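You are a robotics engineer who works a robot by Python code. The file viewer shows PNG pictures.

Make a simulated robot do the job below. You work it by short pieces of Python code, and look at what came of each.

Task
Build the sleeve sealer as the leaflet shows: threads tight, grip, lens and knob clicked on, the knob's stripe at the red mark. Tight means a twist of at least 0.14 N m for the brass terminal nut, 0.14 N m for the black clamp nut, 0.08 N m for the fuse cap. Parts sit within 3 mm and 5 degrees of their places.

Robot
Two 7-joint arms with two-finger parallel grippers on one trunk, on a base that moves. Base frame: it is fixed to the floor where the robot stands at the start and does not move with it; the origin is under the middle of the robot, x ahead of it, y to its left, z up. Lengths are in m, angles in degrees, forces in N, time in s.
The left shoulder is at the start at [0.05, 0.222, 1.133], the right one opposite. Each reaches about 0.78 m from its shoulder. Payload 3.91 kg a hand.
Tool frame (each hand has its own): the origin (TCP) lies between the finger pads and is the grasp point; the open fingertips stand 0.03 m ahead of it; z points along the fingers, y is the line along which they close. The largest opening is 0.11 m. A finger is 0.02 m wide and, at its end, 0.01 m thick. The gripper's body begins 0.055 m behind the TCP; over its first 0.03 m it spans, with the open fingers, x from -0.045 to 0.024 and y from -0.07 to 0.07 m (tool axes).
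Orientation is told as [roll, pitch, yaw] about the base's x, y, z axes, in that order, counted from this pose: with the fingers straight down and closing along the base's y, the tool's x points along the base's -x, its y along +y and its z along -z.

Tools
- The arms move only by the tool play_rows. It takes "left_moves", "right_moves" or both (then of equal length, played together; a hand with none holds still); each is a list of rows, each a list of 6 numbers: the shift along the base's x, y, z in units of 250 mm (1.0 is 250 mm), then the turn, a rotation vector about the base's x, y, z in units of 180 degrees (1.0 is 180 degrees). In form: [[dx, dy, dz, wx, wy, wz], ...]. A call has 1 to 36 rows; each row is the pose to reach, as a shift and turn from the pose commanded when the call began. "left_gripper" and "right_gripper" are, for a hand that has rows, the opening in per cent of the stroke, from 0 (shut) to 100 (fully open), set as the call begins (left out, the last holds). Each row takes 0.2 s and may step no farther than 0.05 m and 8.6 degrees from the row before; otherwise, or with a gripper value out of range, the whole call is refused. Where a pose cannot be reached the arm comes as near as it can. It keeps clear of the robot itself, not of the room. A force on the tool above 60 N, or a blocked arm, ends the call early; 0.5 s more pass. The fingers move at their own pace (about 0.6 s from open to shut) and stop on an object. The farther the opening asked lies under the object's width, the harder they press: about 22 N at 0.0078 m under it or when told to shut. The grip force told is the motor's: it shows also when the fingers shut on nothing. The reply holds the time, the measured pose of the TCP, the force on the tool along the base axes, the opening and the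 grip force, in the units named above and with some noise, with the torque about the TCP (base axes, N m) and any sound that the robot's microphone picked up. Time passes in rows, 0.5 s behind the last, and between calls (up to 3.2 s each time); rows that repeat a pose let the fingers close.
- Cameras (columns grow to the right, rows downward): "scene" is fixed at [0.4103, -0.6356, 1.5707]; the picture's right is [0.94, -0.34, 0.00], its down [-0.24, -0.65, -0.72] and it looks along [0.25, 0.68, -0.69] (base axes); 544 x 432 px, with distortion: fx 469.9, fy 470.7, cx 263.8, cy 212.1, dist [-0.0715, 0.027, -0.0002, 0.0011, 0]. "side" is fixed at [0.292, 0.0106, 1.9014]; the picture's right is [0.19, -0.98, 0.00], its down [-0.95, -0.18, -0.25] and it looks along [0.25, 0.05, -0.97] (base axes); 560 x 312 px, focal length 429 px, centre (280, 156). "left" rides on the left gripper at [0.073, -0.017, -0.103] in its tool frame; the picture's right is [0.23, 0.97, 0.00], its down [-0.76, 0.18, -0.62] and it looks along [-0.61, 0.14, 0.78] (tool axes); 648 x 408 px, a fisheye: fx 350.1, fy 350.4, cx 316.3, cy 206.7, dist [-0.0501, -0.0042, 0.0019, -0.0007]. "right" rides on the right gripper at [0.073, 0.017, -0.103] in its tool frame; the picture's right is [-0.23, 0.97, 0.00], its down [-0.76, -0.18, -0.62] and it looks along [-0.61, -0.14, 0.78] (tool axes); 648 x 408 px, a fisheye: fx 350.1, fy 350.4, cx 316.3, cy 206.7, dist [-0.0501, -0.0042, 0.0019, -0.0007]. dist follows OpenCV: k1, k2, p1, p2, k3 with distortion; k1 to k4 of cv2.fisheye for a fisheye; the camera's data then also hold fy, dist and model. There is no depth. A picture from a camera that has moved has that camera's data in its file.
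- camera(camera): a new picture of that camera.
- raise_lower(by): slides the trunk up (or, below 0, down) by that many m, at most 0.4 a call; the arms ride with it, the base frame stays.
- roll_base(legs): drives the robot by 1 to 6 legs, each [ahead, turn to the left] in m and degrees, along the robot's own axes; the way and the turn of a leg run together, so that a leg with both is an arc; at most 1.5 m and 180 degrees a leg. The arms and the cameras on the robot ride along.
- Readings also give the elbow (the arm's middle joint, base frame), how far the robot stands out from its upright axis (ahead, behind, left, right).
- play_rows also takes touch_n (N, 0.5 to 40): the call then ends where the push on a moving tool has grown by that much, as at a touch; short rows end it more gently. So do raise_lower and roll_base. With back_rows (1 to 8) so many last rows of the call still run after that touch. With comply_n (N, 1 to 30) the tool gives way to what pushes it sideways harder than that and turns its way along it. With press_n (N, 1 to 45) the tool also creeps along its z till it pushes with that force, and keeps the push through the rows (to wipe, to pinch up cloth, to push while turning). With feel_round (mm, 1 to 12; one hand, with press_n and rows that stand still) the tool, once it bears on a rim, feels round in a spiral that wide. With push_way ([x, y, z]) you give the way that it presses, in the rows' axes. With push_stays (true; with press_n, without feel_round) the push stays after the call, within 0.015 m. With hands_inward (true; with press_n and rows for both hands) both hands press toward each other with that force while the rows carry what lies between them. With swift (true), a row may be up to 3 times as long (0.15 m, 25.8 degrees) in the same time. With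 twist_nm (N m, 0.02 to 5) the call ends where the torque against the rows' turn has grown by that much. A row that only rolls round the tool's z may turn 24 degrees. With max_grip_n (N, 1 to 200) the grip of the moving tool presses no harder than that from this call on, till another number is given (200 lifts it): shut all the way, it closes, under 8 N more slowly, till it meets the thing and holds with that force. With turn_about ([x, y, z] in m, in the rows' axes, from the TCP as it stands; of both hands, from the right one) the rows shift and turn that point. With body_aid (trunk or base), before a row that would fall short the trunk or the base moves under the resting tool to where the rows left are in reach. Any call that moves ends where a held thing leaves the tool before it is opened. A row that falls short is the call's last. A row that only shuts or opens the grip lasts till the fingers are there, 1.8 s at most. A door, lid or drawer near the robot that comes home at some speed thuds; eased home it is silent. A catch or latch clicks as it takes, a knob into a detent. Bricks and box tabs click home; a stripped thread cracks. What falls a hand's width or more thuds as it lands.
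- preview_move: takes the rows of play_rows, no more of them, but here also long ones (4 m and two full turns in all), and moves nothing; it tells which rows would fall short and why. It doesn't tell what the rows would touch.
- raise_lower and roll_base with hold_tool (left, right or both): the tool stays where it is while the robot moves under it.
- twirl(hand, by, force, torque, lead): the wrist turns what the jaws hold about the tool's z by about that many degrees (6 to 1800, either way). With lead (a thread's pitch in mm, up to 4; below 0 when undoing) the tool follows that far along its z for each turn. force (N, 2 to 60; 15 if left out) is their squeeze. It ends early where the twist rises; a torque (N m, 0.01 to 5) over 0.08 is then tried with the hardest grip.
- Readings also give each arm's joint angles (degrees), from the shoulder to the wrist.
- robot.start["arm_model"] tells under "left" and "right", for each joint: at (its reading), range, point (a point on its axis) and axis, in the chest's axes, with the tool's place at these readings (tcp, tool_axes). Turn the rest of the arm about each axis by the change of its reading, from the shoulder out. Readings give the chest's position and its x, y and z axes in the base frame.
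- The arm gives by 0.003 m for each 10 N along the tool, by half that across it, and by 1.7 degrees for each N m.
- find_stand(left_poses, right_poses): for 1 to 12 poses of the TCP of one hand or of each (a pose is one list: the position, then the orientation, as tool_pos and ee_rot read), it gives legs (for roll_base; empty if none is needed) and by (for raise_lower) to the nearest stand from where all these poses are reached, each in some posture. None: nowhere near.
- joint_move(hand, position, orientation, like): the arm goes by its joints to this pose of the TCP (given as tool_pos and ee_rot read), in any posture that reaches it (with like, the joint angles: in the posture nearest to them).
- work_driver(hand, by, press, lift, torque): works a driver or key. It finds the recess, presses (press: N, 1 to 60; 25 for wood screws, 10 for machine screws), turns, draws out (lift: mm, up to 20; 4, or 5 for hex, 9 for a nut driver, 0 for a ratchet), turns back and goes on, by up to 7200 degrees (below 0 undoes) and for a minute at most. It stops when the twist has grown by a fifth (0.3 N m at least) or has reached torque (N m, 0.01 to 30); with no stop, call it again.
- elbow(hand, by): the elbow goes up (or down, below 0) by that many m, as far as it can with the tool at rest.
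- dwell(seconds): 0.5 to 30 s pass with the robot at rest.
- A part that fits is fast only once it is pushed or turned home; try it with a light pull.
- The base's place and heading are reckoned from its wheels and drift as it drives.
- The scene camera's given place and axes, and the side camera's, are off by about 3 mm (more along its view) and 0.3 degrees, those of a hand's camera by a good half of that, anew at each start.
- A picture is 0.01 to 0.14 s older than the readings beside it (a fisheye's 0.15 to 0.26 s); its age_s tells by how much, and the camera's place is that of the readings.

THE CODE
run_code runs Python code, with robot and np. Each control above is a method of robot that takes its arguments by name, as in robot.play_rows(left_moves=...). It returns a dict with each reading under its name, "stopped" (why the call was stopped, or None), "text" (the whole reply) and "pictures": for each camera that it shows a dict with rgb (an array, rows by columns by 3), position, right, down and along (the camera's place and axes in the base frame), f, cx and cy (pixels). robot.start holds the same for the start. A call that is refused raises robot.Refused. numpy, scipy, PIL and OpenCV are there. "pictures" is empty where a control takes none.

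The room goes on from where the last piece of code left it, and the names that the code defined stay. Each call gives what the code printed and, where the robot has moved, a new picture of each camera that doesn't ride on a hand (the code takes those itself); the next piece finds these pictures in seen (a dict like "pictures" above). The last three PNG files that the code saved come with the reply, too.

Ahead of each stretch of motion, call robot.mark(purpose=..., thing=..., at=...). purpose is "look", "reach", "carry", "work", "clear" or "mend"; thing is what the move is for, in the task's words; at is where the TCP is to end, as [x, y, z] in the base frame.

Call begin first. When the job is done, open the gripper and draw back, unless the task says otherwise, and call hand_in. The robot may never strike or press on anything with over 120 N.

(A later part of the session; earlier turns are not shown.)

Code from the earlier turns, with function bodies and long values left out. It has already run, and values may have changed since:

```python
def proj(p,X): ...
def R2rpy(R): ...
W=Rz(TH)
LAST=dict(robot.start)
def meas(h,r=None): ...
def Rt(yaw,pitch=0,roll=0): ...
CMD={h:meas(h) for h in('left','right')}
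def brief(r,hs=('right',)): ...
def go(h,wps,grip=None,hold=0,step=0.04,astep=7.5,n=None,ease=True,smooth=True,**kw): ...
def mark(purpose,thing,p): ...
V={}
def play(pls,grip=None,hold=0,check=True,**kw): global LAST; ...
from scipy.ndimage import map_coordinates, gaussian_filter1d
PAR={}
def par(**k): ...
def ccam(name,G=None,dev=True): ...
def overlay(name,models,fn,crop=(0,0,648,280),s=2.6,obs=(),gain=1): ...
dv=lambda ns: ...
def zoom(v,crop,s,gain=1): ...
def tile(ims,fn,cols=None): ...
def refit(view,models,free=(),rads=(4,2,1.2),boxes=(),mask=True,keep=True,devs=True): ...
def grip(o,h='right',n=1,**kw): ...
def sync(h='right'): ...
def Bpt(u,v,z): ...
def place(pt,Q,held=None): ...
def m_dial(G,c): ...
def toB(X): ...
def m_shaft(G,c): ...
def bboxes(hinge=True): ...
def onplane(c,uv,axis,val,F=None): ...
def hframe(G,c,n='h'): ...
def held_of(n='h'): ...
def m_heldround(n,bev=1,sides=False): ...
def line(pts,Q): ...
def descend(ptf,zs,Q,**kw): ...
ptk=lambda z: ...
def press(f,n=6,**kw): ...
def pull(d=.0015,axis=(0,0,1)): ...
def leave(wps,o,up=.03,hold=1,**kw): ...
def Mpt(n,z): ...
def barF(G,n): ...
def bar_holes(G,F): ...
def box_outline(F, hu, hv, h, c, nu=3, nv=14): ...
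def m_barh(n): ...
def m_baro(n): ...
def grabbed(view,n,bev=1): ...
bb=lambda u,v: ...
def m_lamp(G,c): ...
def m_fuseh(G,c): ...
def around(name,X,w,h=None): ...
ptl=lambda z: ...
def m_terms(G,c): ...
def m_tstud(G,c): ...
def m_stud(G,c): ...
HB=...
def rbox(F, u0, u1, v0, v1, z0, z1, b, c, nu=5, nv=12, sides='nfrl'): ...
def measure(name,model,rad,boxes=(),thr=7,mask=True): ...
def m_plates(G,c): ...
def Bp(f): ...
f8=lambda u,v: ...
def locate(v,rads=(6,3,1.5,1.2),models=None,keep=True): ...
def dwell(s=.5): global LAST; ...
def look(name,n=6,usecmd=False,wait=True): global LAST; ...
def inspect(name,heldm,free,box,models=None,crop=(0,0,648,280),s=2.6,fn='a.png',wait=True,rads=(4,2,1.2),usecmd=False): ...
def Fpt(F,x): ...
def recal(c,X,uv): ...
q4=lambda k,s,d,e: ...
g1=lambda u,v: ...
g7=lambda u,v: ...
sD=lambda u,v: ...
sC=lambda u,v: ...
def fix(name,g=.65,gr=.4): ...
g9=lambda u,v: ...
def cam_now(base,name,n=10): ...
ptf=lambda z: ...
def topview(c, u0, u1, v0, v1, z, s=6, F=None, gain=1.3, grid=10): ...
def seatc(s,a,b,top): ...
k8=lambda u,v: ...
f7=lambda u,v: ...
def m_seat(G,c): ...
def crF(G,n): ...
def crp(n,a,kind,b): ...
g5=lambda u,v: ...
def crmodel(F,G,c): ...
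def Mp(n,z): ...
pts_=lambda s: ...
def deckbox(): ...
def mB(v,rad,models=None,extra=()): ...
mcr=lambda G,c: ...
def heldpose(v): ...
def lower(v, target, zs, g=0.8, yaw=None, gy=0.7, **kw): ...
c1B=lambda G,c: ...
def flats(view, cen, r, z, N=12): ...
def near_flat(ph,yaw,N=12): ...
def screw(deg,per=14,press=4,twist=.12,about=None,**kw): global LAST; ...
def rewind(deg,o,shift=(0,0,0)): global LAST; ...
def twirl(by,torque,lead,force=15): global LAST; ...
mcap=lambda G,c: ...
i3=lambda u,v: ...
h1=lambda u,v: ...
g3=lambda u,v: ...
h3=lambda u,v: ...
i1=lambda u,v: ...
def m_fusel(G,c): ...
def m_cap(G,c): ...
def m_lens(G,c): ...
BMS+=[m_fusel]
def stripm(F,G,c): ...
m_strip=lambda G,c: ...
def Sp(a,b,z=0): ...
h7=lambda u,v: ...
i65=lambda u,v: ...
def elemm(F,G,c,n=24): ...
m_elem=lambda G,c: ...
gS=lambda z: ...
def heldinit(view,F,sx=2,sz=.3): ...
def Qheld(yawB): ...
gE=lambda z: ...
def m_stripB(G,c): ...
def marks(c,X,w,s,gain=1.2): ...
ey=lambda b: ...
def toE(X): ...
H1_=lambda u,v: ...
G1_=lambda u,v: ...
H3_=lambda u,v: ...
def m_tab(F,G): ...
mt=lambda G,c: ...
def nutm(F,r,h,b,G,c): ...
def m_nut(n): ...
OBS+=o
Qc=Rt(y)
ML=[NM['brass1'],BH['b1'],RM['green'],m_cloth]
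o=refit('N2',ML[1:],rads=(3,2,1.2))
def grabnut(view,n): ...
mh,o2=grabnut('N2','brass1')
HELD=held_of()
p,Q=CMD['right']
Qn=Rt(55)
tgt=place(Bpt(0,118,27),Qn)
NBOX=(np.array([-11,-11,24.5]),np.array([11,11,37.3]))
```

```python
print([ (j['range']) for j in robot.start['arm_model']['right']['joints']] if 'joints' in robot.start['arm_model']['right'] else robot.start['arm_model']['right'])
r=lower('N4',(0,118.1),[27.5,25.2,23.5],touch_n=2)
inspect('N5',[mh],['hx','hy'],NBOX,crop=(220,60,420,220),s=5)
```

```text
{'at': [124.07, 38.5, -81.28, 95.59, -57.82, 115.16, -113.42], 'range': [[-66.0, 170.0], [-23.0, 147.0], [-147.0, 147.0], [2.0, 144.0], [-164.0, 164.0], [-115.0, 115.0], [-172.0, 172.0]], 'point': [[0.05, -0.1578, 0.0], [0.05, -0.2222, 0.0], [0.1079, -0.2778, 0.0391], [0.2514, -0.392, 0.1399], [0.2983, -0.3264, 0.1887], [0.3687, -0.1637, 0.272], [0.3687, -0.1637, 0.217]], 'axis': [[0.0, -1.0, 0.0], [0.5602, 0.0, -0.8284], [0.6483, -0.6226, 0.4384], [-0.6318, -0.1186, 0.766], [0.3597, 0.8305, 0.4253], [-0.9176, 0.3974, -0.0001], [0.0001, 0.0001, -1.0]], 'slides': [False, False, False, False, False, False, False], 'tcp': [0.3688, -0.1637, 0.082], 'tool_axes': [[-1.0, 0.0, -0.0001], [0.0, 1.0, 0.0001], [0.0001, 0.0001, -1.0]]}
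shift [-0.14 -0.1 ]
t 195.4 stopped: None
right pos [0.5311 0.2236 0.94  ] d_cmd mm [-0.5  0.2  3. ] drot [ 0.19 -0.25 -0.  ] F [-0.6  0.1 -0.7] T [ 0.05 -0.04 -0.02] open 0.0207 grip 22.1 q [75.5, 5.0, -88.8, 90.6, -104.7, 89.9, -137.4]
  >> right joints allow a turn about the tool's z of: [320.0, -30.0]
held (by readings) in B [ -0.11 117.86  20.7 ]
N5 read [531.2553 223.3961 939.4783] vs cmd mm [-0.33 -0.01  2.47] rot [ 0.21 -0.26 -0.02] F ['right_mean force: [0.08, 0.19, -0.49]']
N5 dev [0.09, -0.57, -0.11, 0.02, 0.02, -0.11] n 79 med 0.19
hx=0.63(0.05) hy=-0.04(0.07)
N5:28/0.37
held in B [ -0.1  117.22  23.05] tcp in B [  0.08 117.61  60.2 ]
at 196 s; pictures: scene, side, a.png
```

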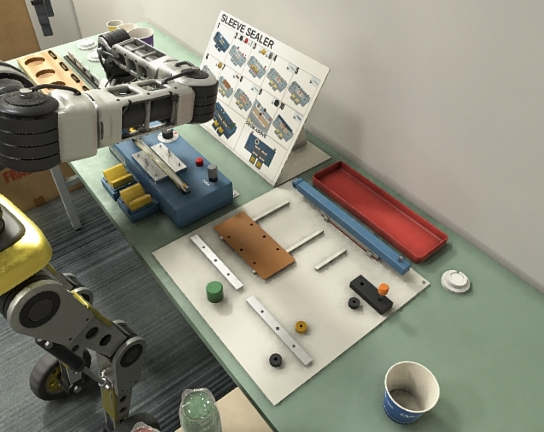

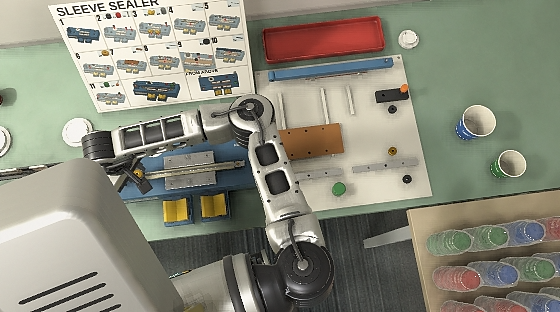

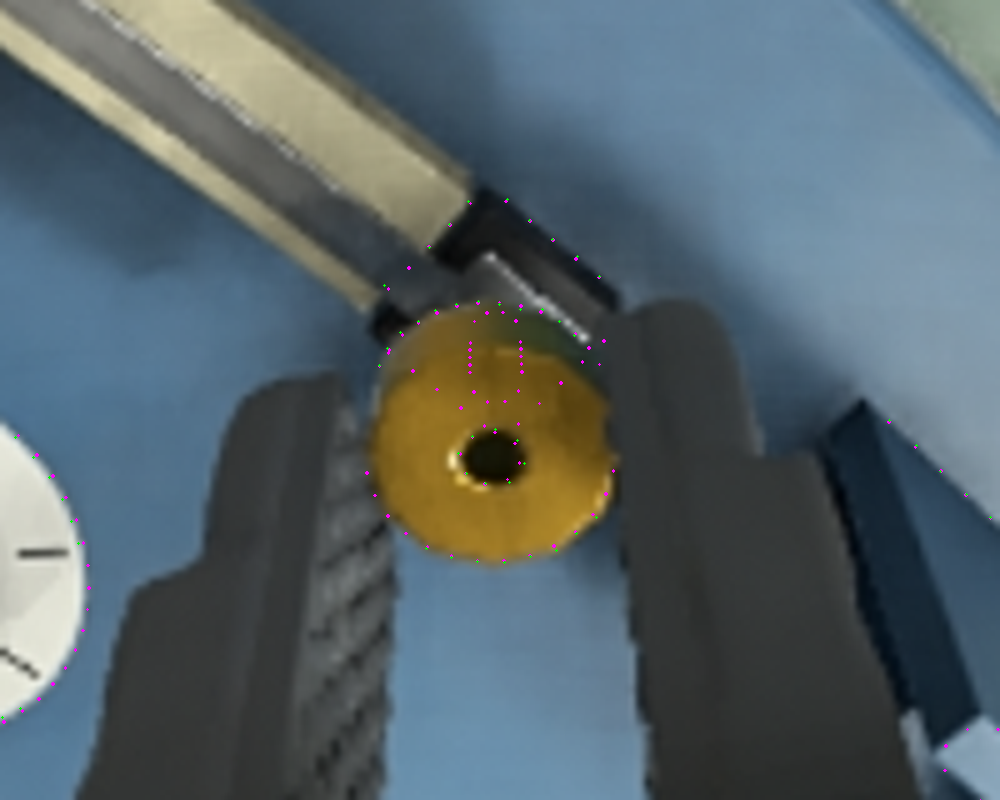

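```python
fix('N5',.9,.6)
r=lower('N5',(0,118.1),[22.0,20.8,19.6,18.4,17.2,16,15,14],g=.75,touch_n=2)
inspect('N6',[mh],['hx','hy','hz_'],NBOX,crop=(220,60,420,220),s=5)
```

```text
fix N5 [531.3501 222.8304 939.3654] vs cmd mm [-0.23 -0.58  2.36] rot [ 0.22 -0.24 -0.13]
shift [0.07 0.66]
t 197.2 stopped: stopped in row 4 (right hand): the force on the tool changed by as much as was asked; the commanded pose now lies on the row's line, as far along as the tool got
right pos [0.5314 0.2239 0.9369] d_cmd mm [-0.   0.4  6.8] drot [ 0.05 -0.11  0.08] F [-0.7  0.  -0.7] T [-0.01  0.03  0.01] open 0.0207 grip 22.4 q [75.2, 4.8, -89.1, 90.4, -104.9, 89.6, -137.5]
  >> right joints allow a turn about the tool's z of: [320.0, -30.0]
  >> stopped in row 4 (right hand): the force on the tool changed by as much as was asked; the commanded pose now lies on the row's line, as far along as the tool got
   synced [0.5312 0.2242 0.9365]
held (by readings) in B [ -0.22 118.61  20.18]
N6 read [531.3645 224.2524 936.6065] vs cmd mm [0.14 0.02 0.11] rot [ 0.   -0.01 -0.01] F ['right_mean force: [0.3, -0.01, -0.27]']
N6 dev [-0.06, -0.93, -0.03, 0.03, 0.04, -0.11] n 77 med 0.19
hx=0.72(0.13) hy=0.04(0.08) hz_=36.97(0.23)
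N6:27/0.30
held in B [ -0.29 117.7   20.44] tcp in B [  0.04 118.11  57.42]
at 198 s; pictures: scene, side, a.png
```

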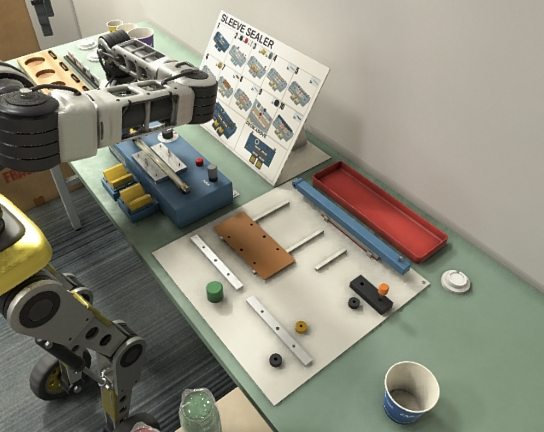

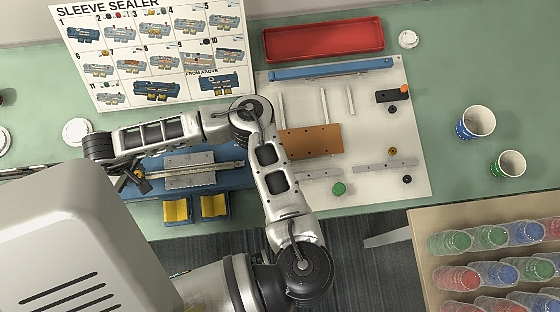

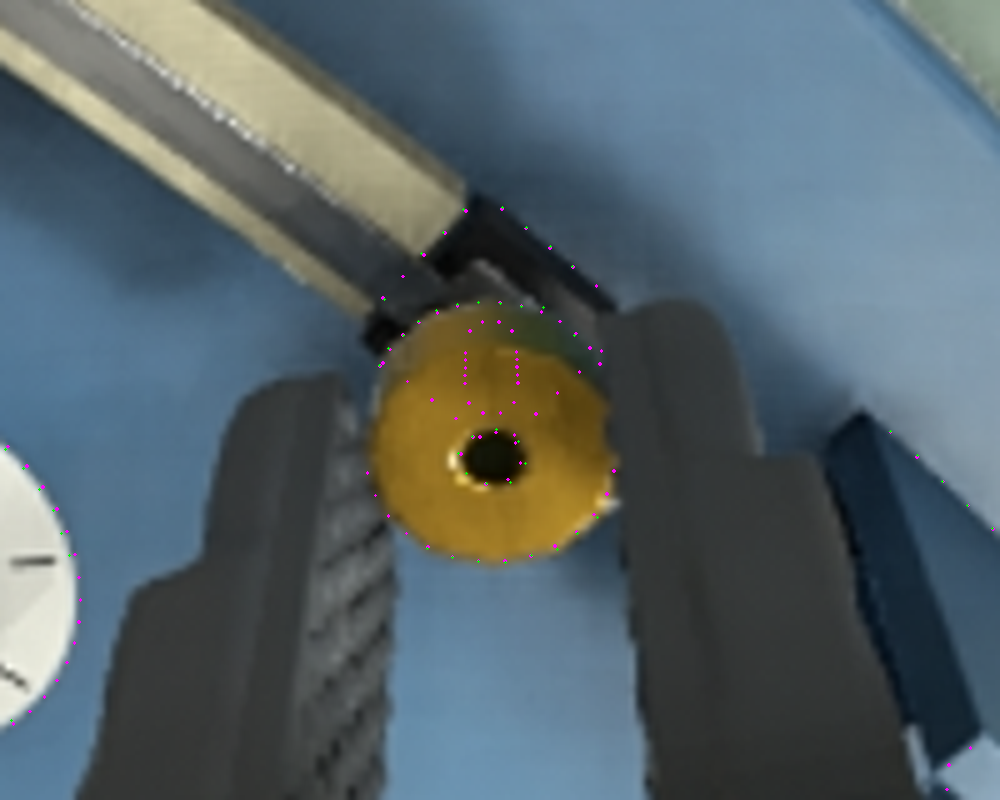

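```python
p,Q=CMD['right']; mark('work','brass terminal nut',p-[0,0,.001])
d=np.array([.0002,.0003,0])
r=play({'right':[(p+d,Q)]*5},check=False,press_n=3)
inspect('N7',[mh],['hx','hy','hz_'],NBOX,crop=(220,60,420,220),s=5)
```

```text
t 198.8 stopped: None
right pos [0.5319 0.2241 0.9309] d_cmd mm [ 0.5 -0.4 -5.6] drot [-0.1   0.02  0.  ] F [-0.  -1.1 -0.1] T [-0.04  0.   -0.02] open 0.0207 grip 22.2 q [74.8, 4.8, -89.5, 90.0, -105.4, 89.1, -137.7]
  >> left_mean force: [0.12, 0.1, 0.19]
  >> right_mean force: [-0.39, -0.77, 0.3]
  >> right joints allow a turn about the tool's z of: [320.0, -30.0]
   synced [0.5319 0.224  0.9307]
N7 read [531.8612 224.0093 930.7861] vs cmd mm [-0.05  0.04  0.11] rot [ 0.01  0.   -0.01] F ['right_mean force: [-0.43, -0.57, -0.17]']
N7 dev [-0.31, -0.84, 0.26, -0.1, 0.01, -0.12] n 70 med 0.15
hx=0.89(0.13) hy=0.22(0.08) hz_=36.87(0.23)
N7:28/0.26
held in B [ -0.29 117.39  15.01] tcp in B [  0.29 117.95  51.88]
at 199 s; pictures: scene, side, a.png
```

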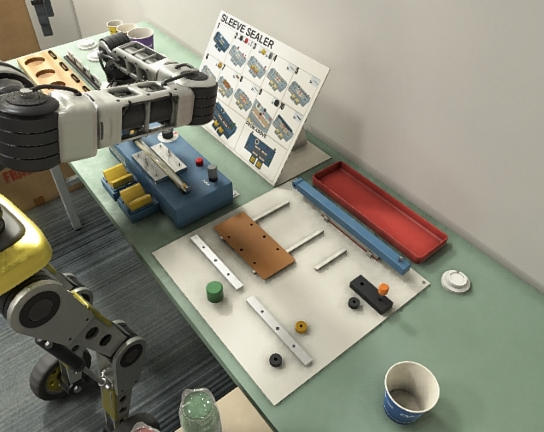

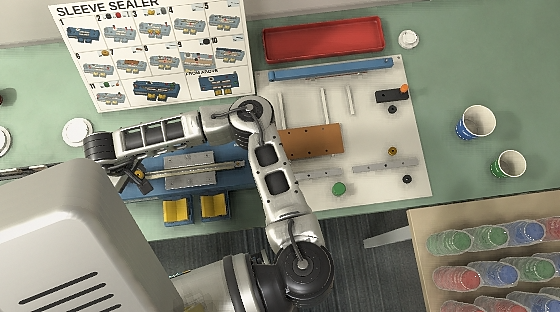

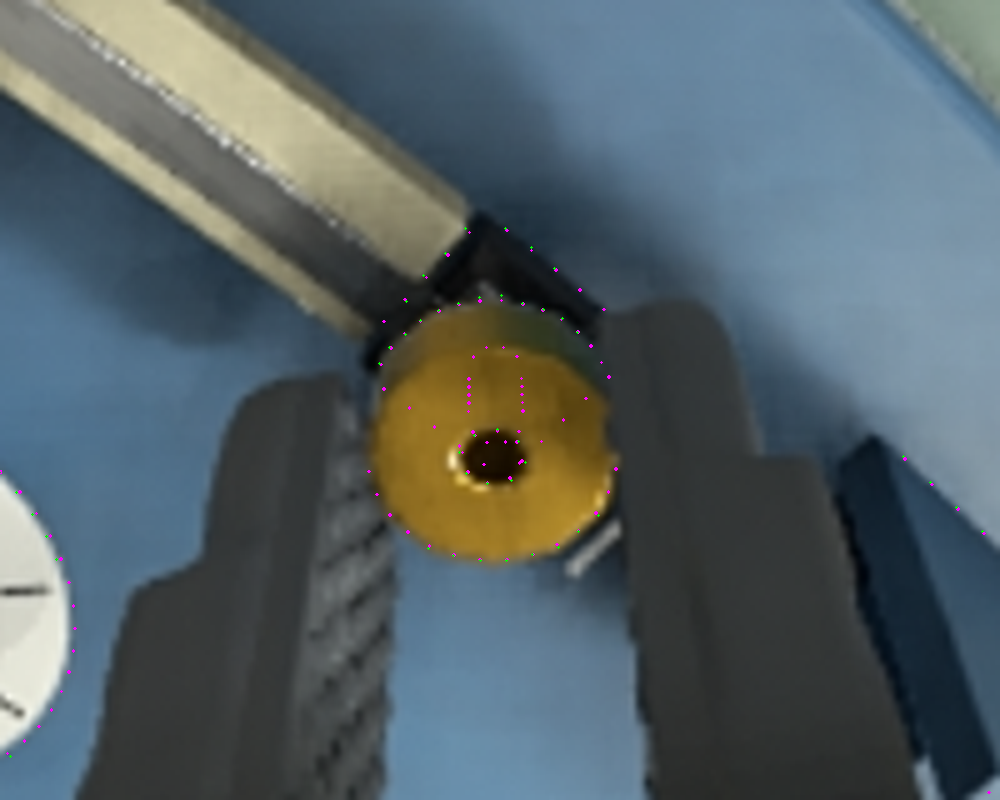

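```python
AB=np.array([.0006,.0001,.037])
r=screw(122,per=16,press=0,twist=.12,about=AB)
print(R2rpy(CMD['right'][1]),toB(CMD['right'][0]))
r=press(3,n=5); r=dwell(.5)
print(toB(CMD['right'][0]))
inspect('N8',[mh],['hx','hy'],NBOX,crop=(170,20,470,240),s=4,wait=False)
```

```text
t 201.3 stopped: None
right pos [0.532  0.2241 0.9332] d_cmd mm [0. 0. 0.] drot [0. 0. 0.] F [-2.  -1.8  0.3] T [-0.05  0.03  0.  ] open 0.0207 grip 21.9 q [66.0, 3.6, -79.5, 89.4, -114.1, 98.2, -19.1]
  >> right joints allow a turn about the tool's z of: [200.0, -150.0]
turned 118.6 sank mm -2.2
[ -0.3727  -0.3344 -67.1746] [ -0.051  118.0022  53.5599]
t 202.5 stopped: None
right pos [0.5315 0.2229 0.9291] d_cmd mm [ 0.3 -0.4 -3.6] drot [ 0.01 -0.18  0.28] F [-1.6 -3.8  4.3] T [-0.13  0.02 -0.01] open 0.0207 grip 22.7 q [65.8, 3.7, -79.9, 89.3, -114.3, 97.9, -19.2]
  >> left_mean force: [0.14, -0.18, 0.08]
  >> right_mean force: [0.04, -2.83, 1.76]
  >> right joints allow a turn about the tool's z of: [200.0, -150.0]
   synced [0.5313 0.2223 0.9294]
t 203.0 stopped: None
right pos [0.5315 0.2229 0.9291] d_cmd mm [ 0.3  0.5 -0.3] drot [-0.02 -0.02 -0.04] F [-1.5 -3.   3.9] T [-0.13  0.06  0.05] open 0.0207 grip 22.2 q [65.8, 3.7, -79.9, 89.4, -114.3, 97.9, -19.3]
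  >> left_mean force: [0.14, 0.44, -0.15]
  >> right_mean force: [-0.41, -3.56, 5.16]
[ -0.008  117.1078  50.1923]
N8 read [531.2295 222.3504 929.3528] vs cmd mm [-0.03  0.02 -0.  ] rot [ 0.   -0.    0.01] F ['right_mean force: [-0.41, -3.56, 5.16]']
N8 dev [0.16, 0.63, -0.18, 0.08, -0.19, -0.1] n 67 med 0.27
hx=0.76(0.05) hy=0.19(0.07)
N8:28/0.41
held in B [  0.09 118.31  13.13] tcp in B [  0.12 117.76  50.  ]
at 203 s; pictures: scene, side, a.png
```

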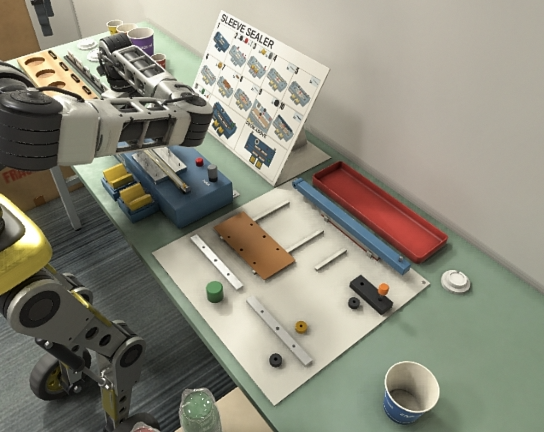

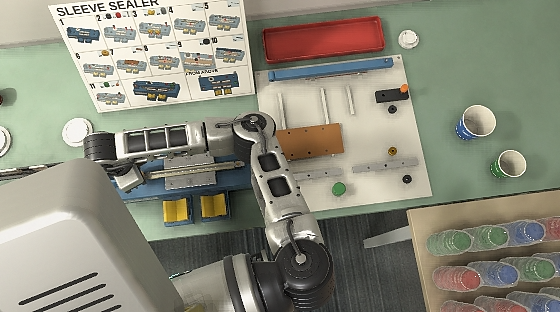

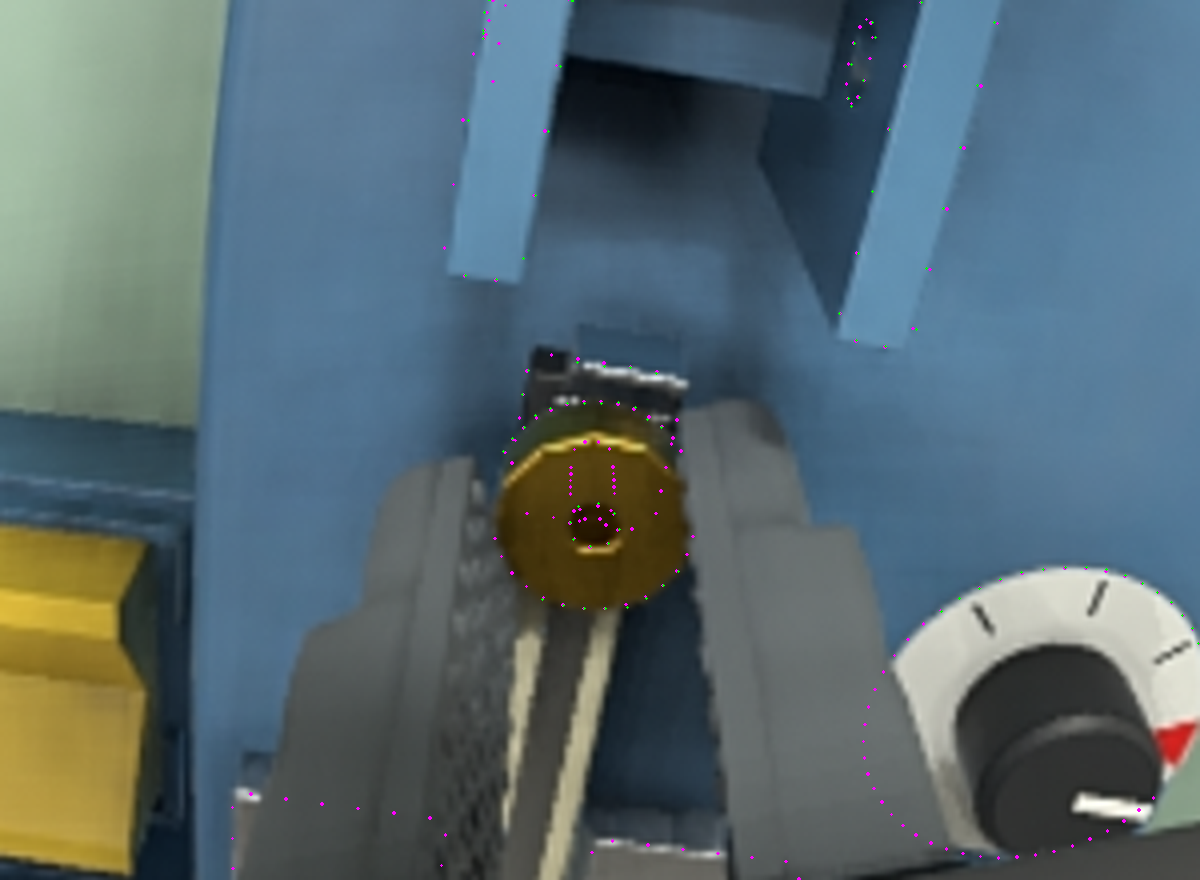

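```python
def brightline(view,A,Bq,n=8,rad=4):
    c=ccam(view); g=np.asarray(c['rgb'],float).min(2); X=np.linspace(A,Bq,n); uv=proj(c,X); t=uv[-1]-uv[0]; t/=np.linalg.norm(t); nn=np.array([-t[1],t[0]])
    s=np.arange(-rad,rad,.1); out=[]
    for q in uv:
        S=q+s[:,None]*nn; pr=map_coordinates(g,[S[:,1],S[:,0]],order=3); j=pr.argmax(); out.append(list(S[j])+[pr[j]])
    return np.array(out)
res={}
for vw in ['N3','N4','N5','N8']:
    o=brightline(vw,Bpt(-4.5,134,20.3),Bpt(4.5,134,20.3)); res[vw]=o
    for z in (19,20,21,22):
        P_=np.array([onplane(ccam(vw),q[:2],2,z) for q in o]); print(vw,z,P_[:,1].mean().round(2),P_[:,1].std().round(2),end=' | ')
    print(o[:,2].round())
tile([marks(ccam(vw),np.array([Bpt(-6,134,20.3),Bpt(6,134,20.3),Bpt(-6,134,10.3),Bpt(6,134,10.3)]),30,9) for vw in ['N3','N5','N8']],'a.png')
```

```text
N3 19 135.55 1.32 | N3 20 135.11 1.31 | N3 21 134.67 1.3 | N3 22 134.24 1.29 | [53. 52. 51. 52. 56. 39. 31. 29.]
N4 19 135.88 0.96 | N4 20 135.44 0.95 | N4 21 134.99 0.94 | N4 22 134.55 0.94 | [56. 55. 55. 54. 53. 49. 46. 32.]
N5 19 134.14 0.87 | N5 20 133.68 0.87 | N5 21 133.22 0.86 | N5 22 132.77 0.85 | [51. 50. 51. 51. 69. 69. 83. 69.]
N8 19 133.77 0.12 | N8 20 134.19 0.12 | N8 21 134.62 0.12 | N8 22 135.04 0.12 | [ 98. 192. 170. 186. 182. 161. 196. 200.]
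at 203 s; pictures: a.png
```

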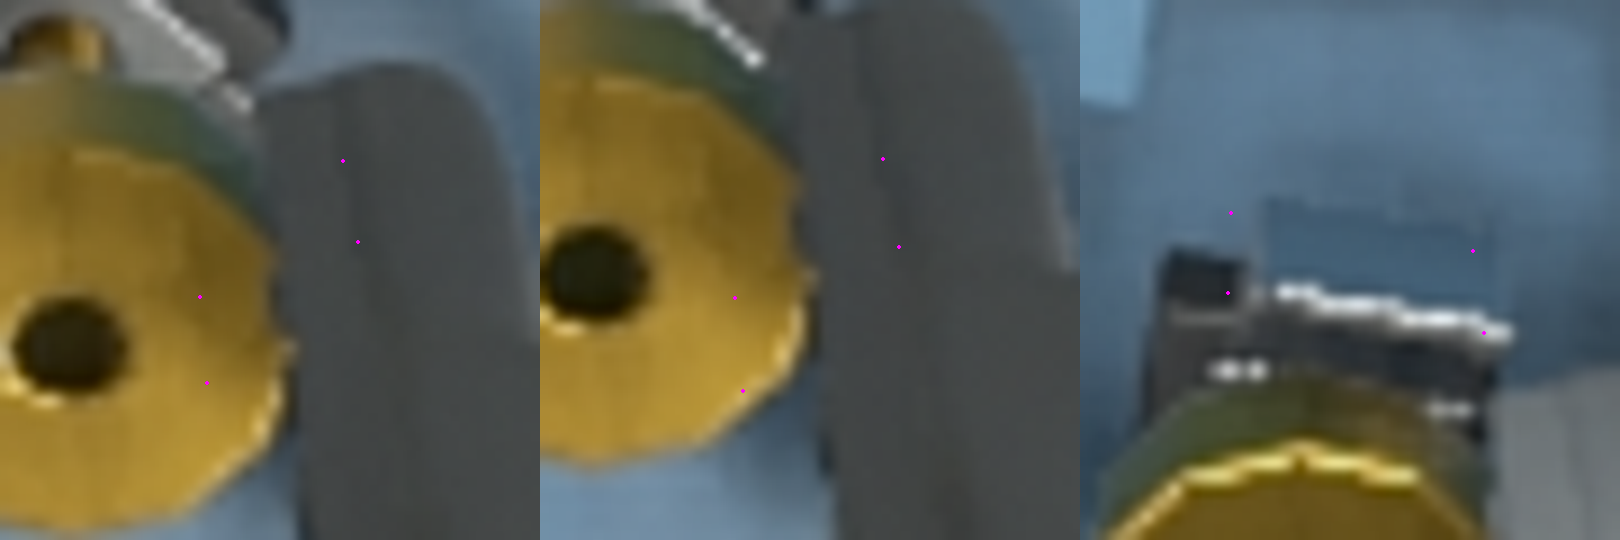

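```python
for q in [(333.9-.5,174.4-.5),(338.6-.5,170.0-.5),(342.5-.5,166.2-.5)]:
    print([onplane(ccam('N7'),q,2,z).round(2) for z in (18,19,20,21,22)])
zoom(ccam('N7'),(320,150,360,190),16,1.2).save('a.png')
print([onplane(ccam('N8'),q,2,20.3).round(2) for q in [(170+1272/9*0+578/4-.5,20+364/4-.5),(170+688/4-.5,20+384/4-.5)]])
```

```text
[array([  8.18, 134.67,  18.  ]), array([  7.73, 134.19,  19.  ]), array([  7.27, 133.71,  20.  ]), array([  6.81, 133.23,  21.  ]), array([  6.36, 132.75,  22.  ])]
[array([  4.9 , 134.63,  18.  ]), array([  4.46, 134.15,  19.  ]), array([  4.03, 133.67,  20.  ]), array([  3.6 , 133.19,  21.  ]), array([  3.17, 132.71,  22.  ])]
[array([  2.15, 134.53,  18.  ]), array([  1.73, 134.05,  19.  ]), array([  1.32, 133.58,  20.  ]), array([  0.91, 133.1 ,  21.  ]), array([  0.49, 132.62,  22.  ])]
[array([ -4.39, 134.51,  20.3 ]), array([  7.26, 134.22,  20.3 ])]
at 203 s; pictures: a.png
```

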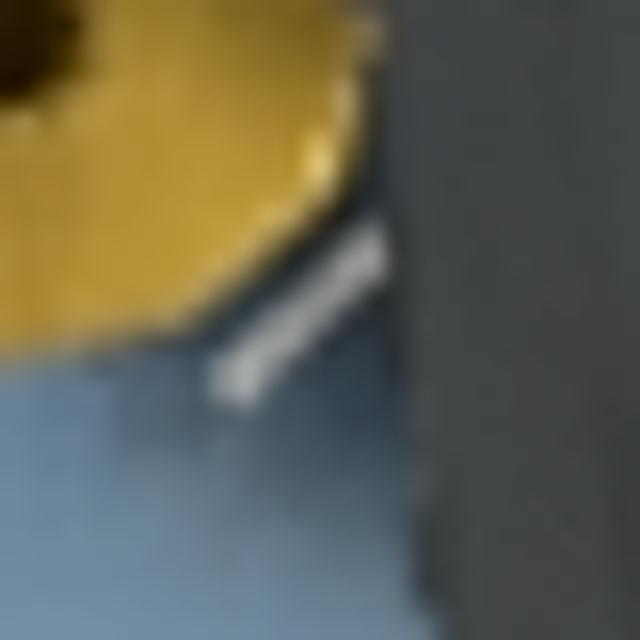

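```python
def stroke(deg,per=14,press=0,twist=.12,shift=(0,0,0),dz=0,hold=0,**kw):
    # clockwise (from above) by deg about the TCP; shift (work frame, m) in the first row, dz spread over the stroke
    global LAST
    n=int(np.ceil(abs(deg)/per)); s=W@np.array(shift,float)
    rows=[[float(x) for x in (s+[0,0,dz*(i+1)/n])/.25]+[0,0,-deg*(i+1)/n/180] for i in range(n)]; rows+=[rows[-1]]*hold
    a=dict(right_moves=rows,**kw)
    if twist: a['twist_nm']=twist
    if press: a['press_n']=press
    z0=meas('right')[0][2]; y0=R2rpy(meas('right')[1])[2]
    r=robot.play_rows(**a); LAST=r; CMD['right']=meas('right'); brief(r); sync()
    print('yaw',round(y0,1),'->',round(R2rpy(CMD['right'][1])[2],1),'sank mm',round((z0-meas('right')[0][2])*1e3,2),'tcp B',toB(CMD['right'][0]).round(2)); return r
r=stroke(46,per=10,press=4,twist=.12,shift=(0,-.0005,0))
inspect('N9',[mh],['hx','hy'],NBOX,crop=(170,20,470,240),s=4)
```

```text
t 204.6 stopped: None
right pos [0.5314 0.2228 0.9289] d_cmd mm [0. 0. 0.] drot [0. 0. 0.] F [-1.7 -3.8  3.2] T [-0.08  0.12  0.03] open 0.0207 grip 21.9 q [61.7, 2.9, -75.2, 89.5, -118.9, 101.5, 24.8]
  >> right joints allow a turn about the tool's z of: [160.0, -200.0]
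yaw -66.9 -> -112.8 sank mm 0.2 tcp B [  0.46 117.51  49.77]
N9 read [531.7077 222.7393 928.955 ] vs cmd mm [-0.02  0.    0.02] rot [-0.    0.02 -0.08] F ['right_mean force: [-0.55, -3.59, 3.96]']
N9 dev [-0.55, 0.58, 0.9, -0.08, 0.16, -0.1] n 109 med 0.33
hx=0.83(0.05) hy=0.19(0.08)
N9:27/0.31
held in B [  0.23 118.58  13.81] tcp in B [ -0.1  118.1   50.69]
at 205 s; pictures: scene, side, a.png
```

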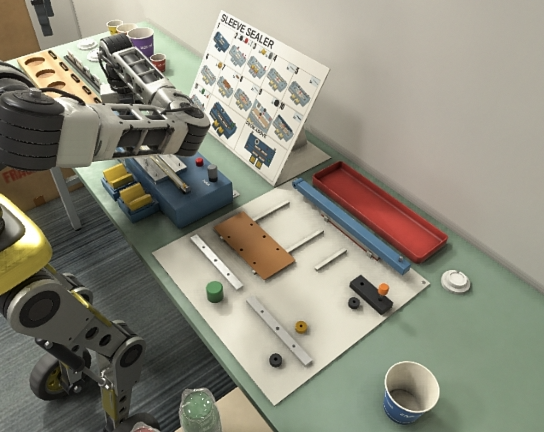

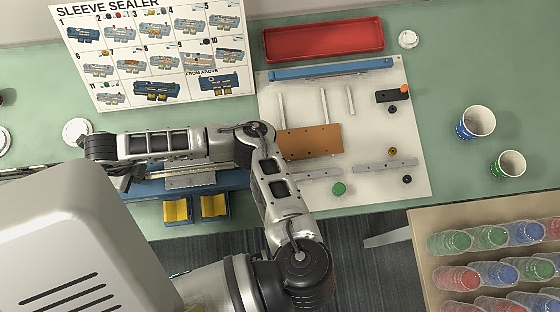

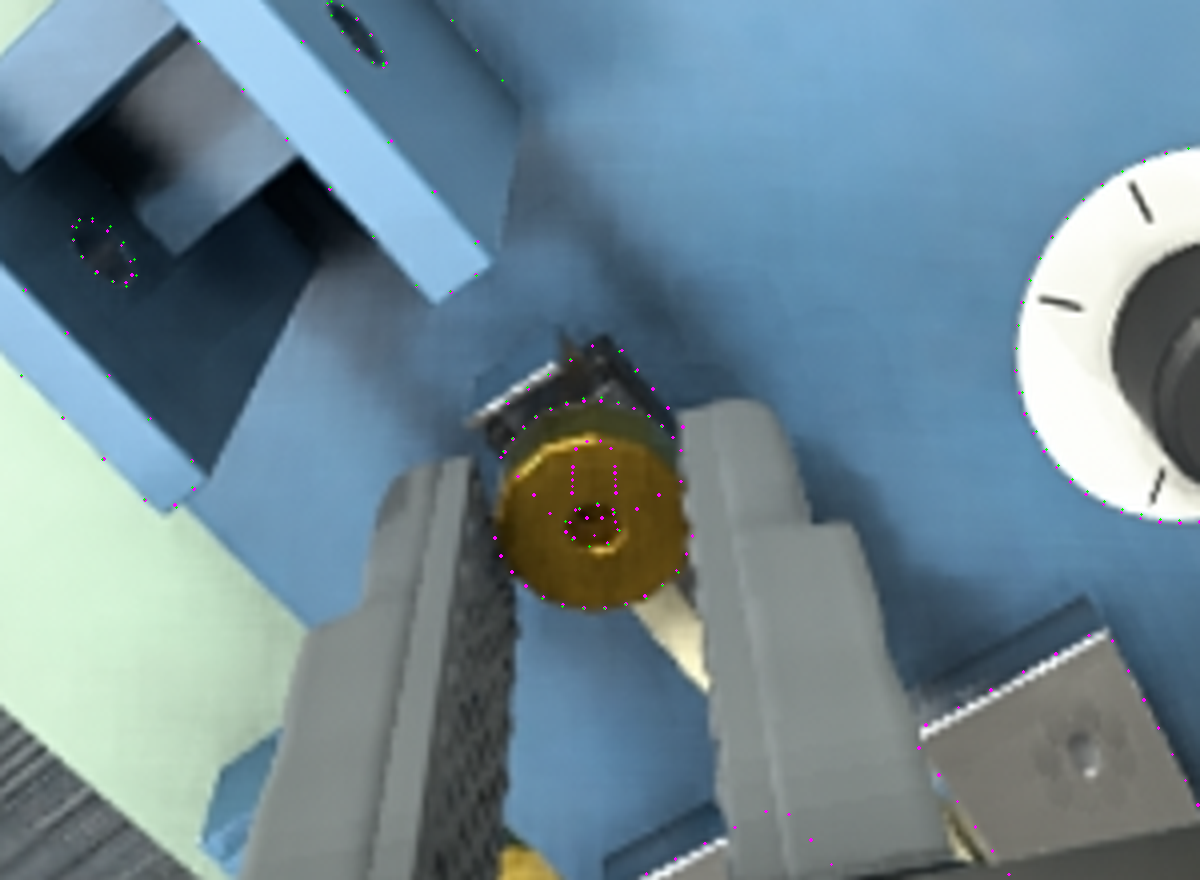

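```python
r=rewind(180,.027,shift=(0,-.0003,.0028))
def where(name,models=None,fn=None):
    look(name); HB[name]=(np.array([-11,-11,22.]),np.array([11,11,40.])); o=locate(name,(4,2,1.2),models or BMS); p,Q=ccam(name)['T']
    print('tcp in B',toB(p).round(2),'by readings',toB(V[name]['tcp'][0]).round(2),'yaw',R2rpy(Q).round(2))
    if fn: overlay(name,models or BMS,fn,(170,20,470,240),4,obs=o)
    return toB(p)
b=where('N10',fn='a.png')
```

```text
t 208.4 stopped: None
right pos [0.5333 0.222  0.9307] d_cmd mm [0. 0. 0.] drot [0. 0. 0.] F [ 1.  -0.1  0.1] T [ 0.03  0.03 -0.01] open 0.0263 grip 0.1 q [76.9, 4.9, -91.9, 90.0, -103.2, 87.0, -149.3]
  >> right joints allow a turn about the tool's z of: [340.0, -20.0]
N10 read [532.9938 222.5741 931.1533] vs cmd mm [0.43 0.67 0.69] rot [ 0.02 -0.07 -0.09] F ['right_mean force: [0.06, 0.13, 0.13]']
N10 dev [-1.91, 0.27, 1.1, -0.26, 0.03, -0.13] n 65 med 0.28
tcp in B [ -0.18 117.62  53.09] by readings [  1.73 117.34  51.99] yaw [-0.19  0.14 66.73]
at 209 s; pictures: scene, side, a.png
```

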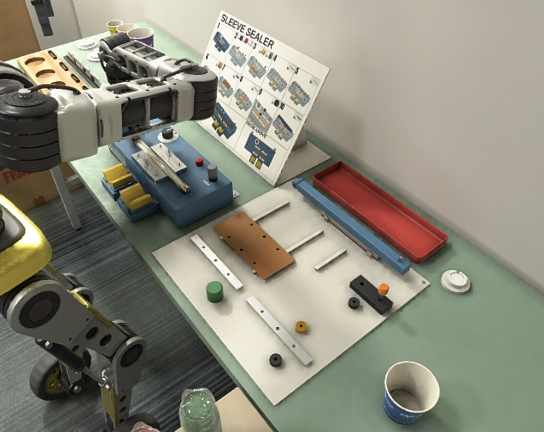

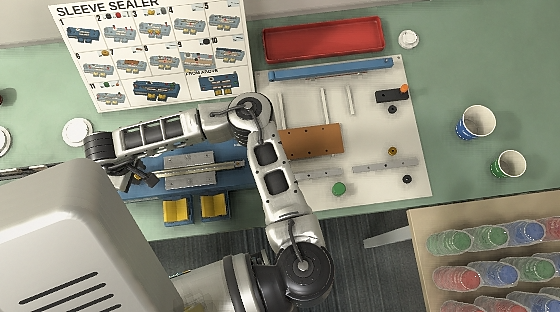

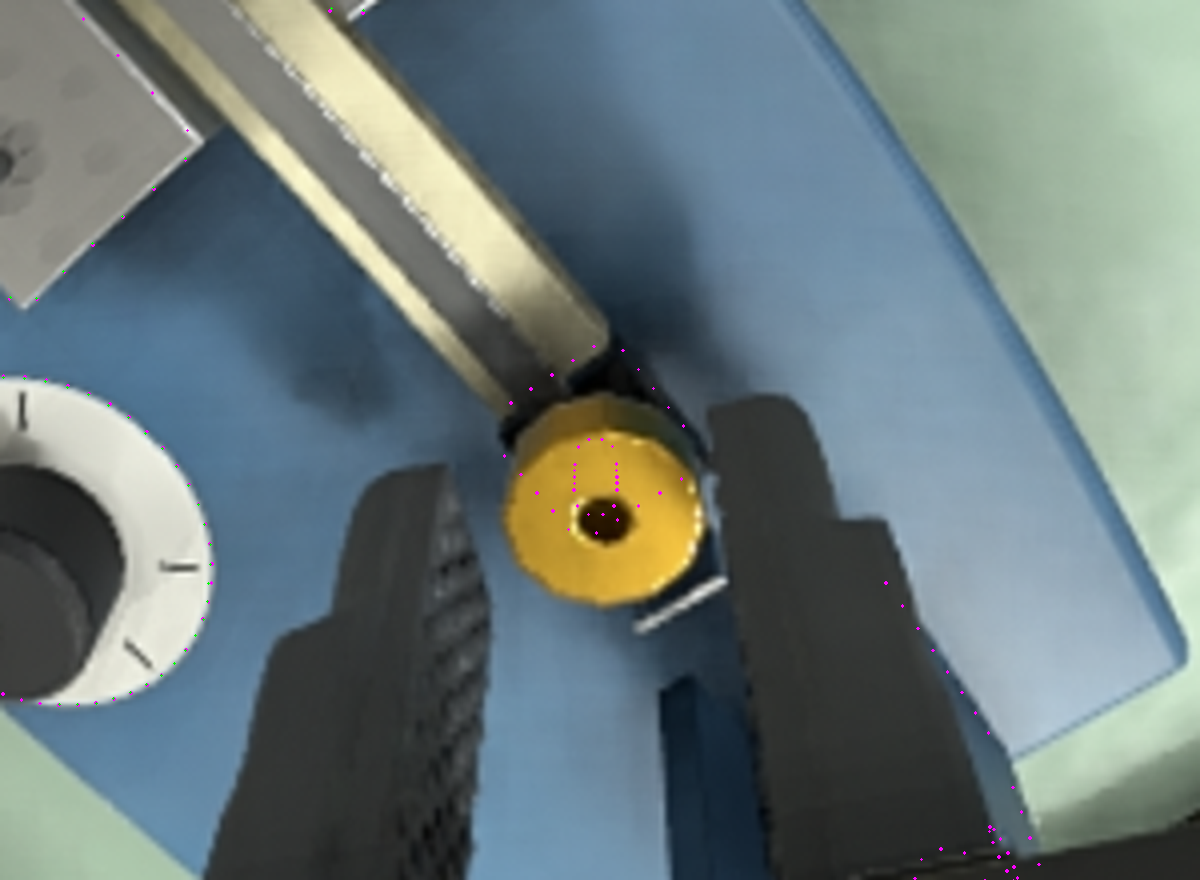

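```python
OBS[:]=[o for o in OBS if o['view']!='N10']
def nutrel(view,hz,m=None,shz=.3):
    m=m or mh; par(hx=(0,2),hy=(0,2),hz_=(hz,shz),hra=(0,.1),hrb=(0,.1),hrc=(0,.1))
    o=refit(view,[m],['hx','hy','hz_'],rads=(5,2.5,1.2),mask=1,keep=False,devs=False); p,Q=V[view]['tcp']; d=Q@held_of()
    print('nut axis from TCP (work, mm)',(d[:2]*1e3).round(2),'nut by readings in B',toB(p+d).round(2)); return d,o
d,o=nutrel('N10',52-13.0)
overlay('N10',[mh],'a.png',(260,90,380,200),7,obs=o)
for k in dv(['N10']): PAR[k]=0
o=locate('N10',(3,1.5,1.2),[m_plates,m_dial],keep=False); print(toB(ccam('N10')['T'][0]))
```

```text
hx=0.49(0.14) hy=1.35(0.06) hz_=38.61(0.25)
N10:36/0.42
nut axis from TCP (work, mm) [-1.33  0.12] nut by readings in B [  0.4  117.47  13.37]
N10 dev [-1.92, 0.28, 1.09, -0.27, 0.04, -0.13] n 65 med 0.31
[ -0.189  117.6314  53.0835]
at 209 s; pictures: a.png
```

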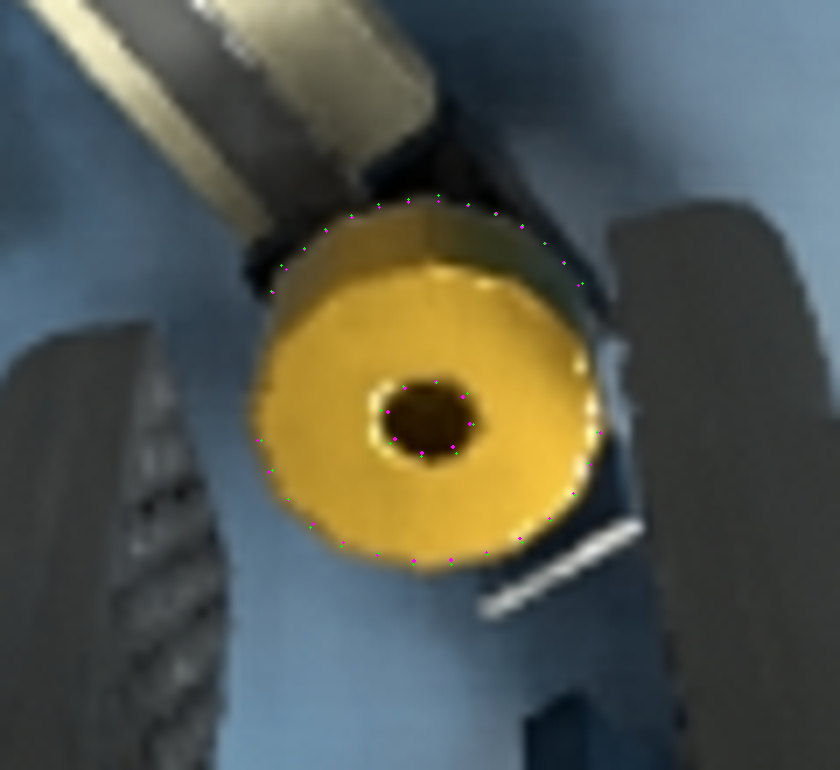

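```python
p,Q=CMD['right']; d=np.array([-.0007,.0005,.0003])
r=play({'right':[(p+d,Q)]*2},{'right':0},check=False,max_grip_n=12)
r=dwell(.5); sync(); print(toB(CMD['right'][0]))
```

```text
t 209.9 stopped: None
right pos [0.5312 0.2242 0.9298] d_cmd mm [-0.6  1.8 -1. ] drot [-0.23  0.16 -0.15] F [-2.3 -1.8 -0.5] T [-0.03  0.07  0.01] open 0.0207 grip 10.3 q [76.9, 4.6, -91.9, 89.8, -103.1, 87.2, -149.2]
  >> right joints allow a turn about the tool's z of: [330.0, -20.0]
t 210.4 stopped: None
right pos [0.5312 0.2242 0.9298] d_cmd mm [-0.6  1.8 -1. ] drot [-0.23  0.16 -0.15] F [-1.4 -1.5  0.5] T [-0.09  0.02 -0.01] open 0.0207 grip 10.6 q [76.9, 4.6, -91.9, 89.8, -103.1, 87.2, -149.2]
  >> left_mean force: [0.23, -0.28, 0.01]
  >> right_mean force: [-1.38, -2.46, -0.14]
[  0.1185 119.012   51.2506]
at 210 s; pictures: scene, side
```

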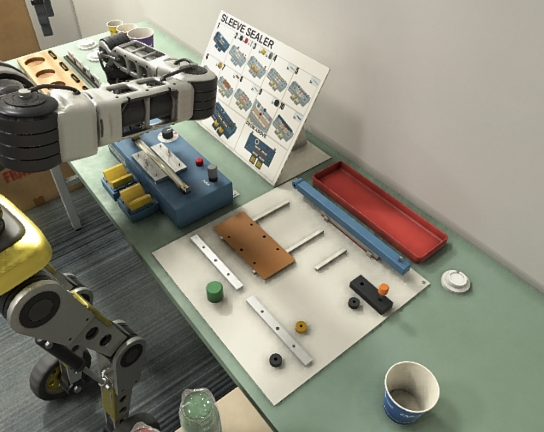

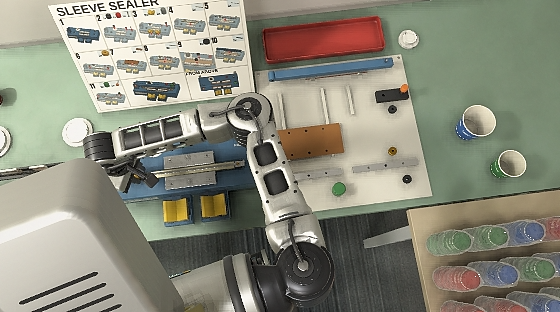

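```python
look('N11',wait=False); HB['N11']=(np.array([-11,-11,22.]),np.array([11,11,40.])); o=locate('N11',(4,2,1.2),BMS,keep=False); print(toB(ccam('N11')['T'][0]),toB(V['N11']['tcp'][0]))
d,o2=nutrel('N11',38.0,shz=.6)
overlay('N11',BMS+[mh],'a.png',(0,0,648,280),2.6,obs=o+o2)
```

```text
N11 read [531.3743 224.2325 930.4147] vs cmd mm [0. 0. 0.] rot [0. 0. 0.] F ['right_mean force: [-1.38, -2.46, -0.14]']
N11 dev [-1.1, -0.83, 1.62, -0.32, 0.0, -0.14] n 66 med 0.32
[ -0.9875 118.1866  52.8706] [  0.1185 119.012   51.2506]
hx=1.04(0.22) hy=0.38(0.09) hz_=37.55(0.41)
N11:27/0.41
nut axis from TCP (work, mm) [-0.76 -0.88] nut by readings in B [ -0.64 118.14  13.7 ]
at 210 s; pictures: a.png
```

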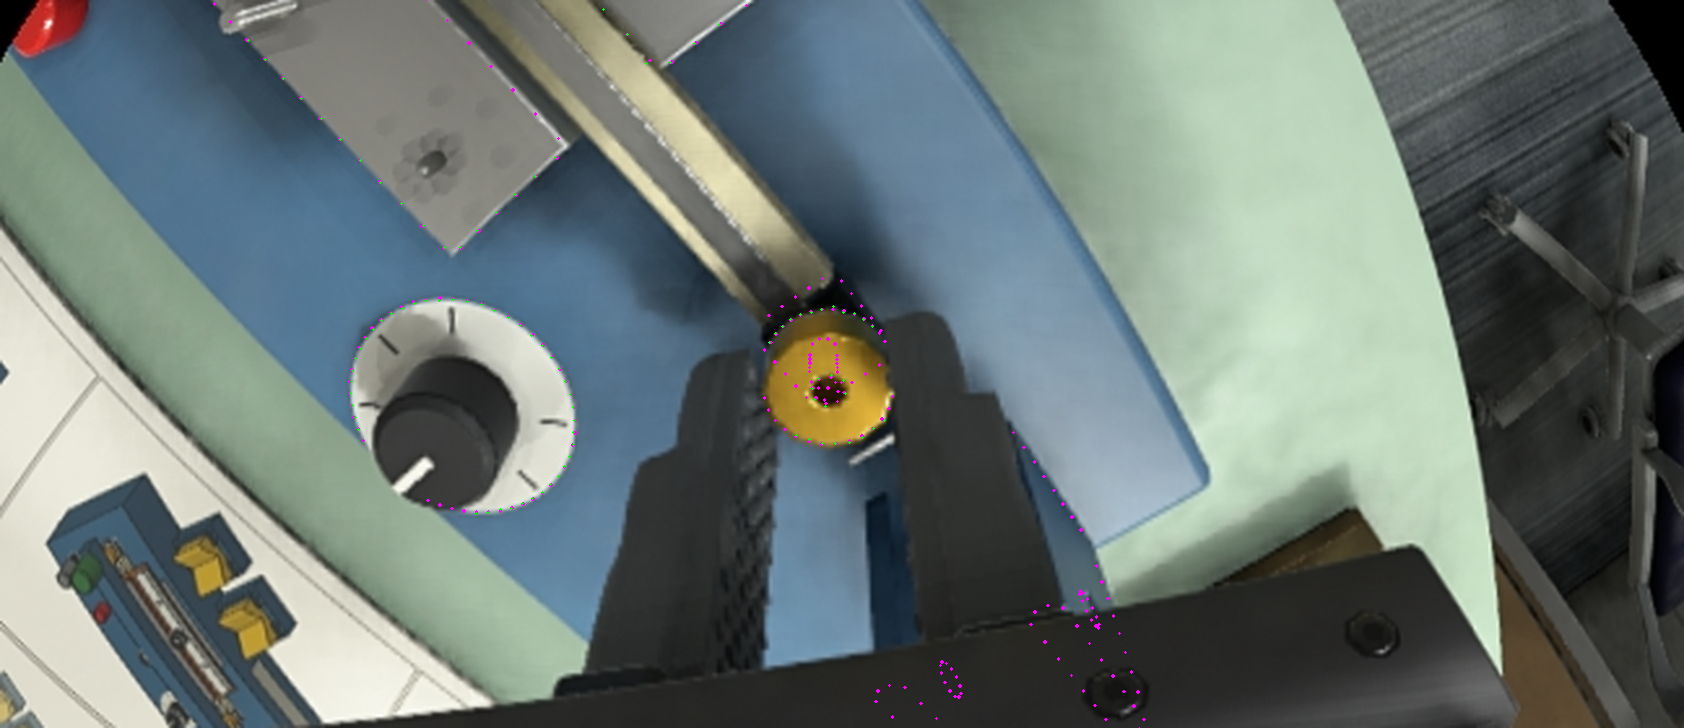

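```python
def stroke(angles,press=0,twist=.12,shift=(0,0,0),dz=0,hold=0,about=None,**kw):
    global LAST
    A=np.cumsum(angles); s=W@np.array(shift,float); p,Q=CMD['right']
    rows=[[float(x) for x in (s+[0,0,dz*a/A[-1]])/.25]+[0,0,float(-a/180)] for a in A]; rows+=[rows[-1]]*hold
    a=dict(right_moves=rows,**kw)
    if twist: a['twist_nm']=twist
    if press: a['press_n']=press
    if about is not None: a['turn_about']=[float(x) for x in W@Q@np.array(about)]
    z0=meas('right')[0][2]; y0=R2rpy(meas('right')[1])[2]
    r=robot.play_rows(**a); LAST=r; CMD['right']=meas('right'); brief(r); sync()
    print('yaw',round(y0,1),'->',round(R2rpy(CMD['right'][1])[2],1),'sank mm',round((z0-meas('right')[0][2])*1e3,2),'tcp B',toB(CMD['right'][0]).round(2)); return r
r=stroke([5,5,6,9]+[14]*11,press=2.5,twist=.12,shift=(-.0002,-.0004,0),about=(.0006,.0001,.037))
look('N12'); d,o2=nutrel('N12',38.0,shz=.6); HB['N12']=HB['N11']; o=locate('N12',(4,2,1.2),BMS,keep=False); print(toB(ccam('N12')['T'][0]),toB(V['N12']['tcp'][0]))
overlay('N12',[mh],'a.png',(220,60,420,220),5,obs=o2)
```

```text
t 214.0 stopped: None
right pos [0.5311 0.2237 0.9293] d_cmd mm [0. 0. 0.] drot [0. 0. 0.] F [ 1.5  2.7 -0.6] T [ 0.11 -0.02 -0.01] open 0.0208 grip 10.3 q [65.4, 3.9, -79.2, 90.0, -114.8, 98.4, 26.0]
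  >> right joints allow a turn about the tool's z of: [160.0, -200.0]
yaw 66.8 -> -112.1 sank mm 0.5 tcp B [ -0.53 118.18  49.94]
N12 read [531.3338 223.0731 929.7964] vs cmd mm [ 0.61 -0.32  0.69] rot [ 0.18 -0.08  0.  ] F ['right_mean force: [0.5, 2.74, 0.23]']
hx=1.28(0.21) hy=0.30(0.08) hz_=36.85(0.40)
N12:27/0.41
nut axis from TCP (work, mm) [0.85 1.06] nut by readings in B [  0.93 118.9   13.79]
N12 dev [-0.36, -0.12, 0.27, -0.14, 0.16, -0.05] n 105 med 0.32
[ -0.2879 117.7337  50.9034] [  0.0702 117.8528  50.6323]
at 215 s; pictures: scene, side, a.png
```

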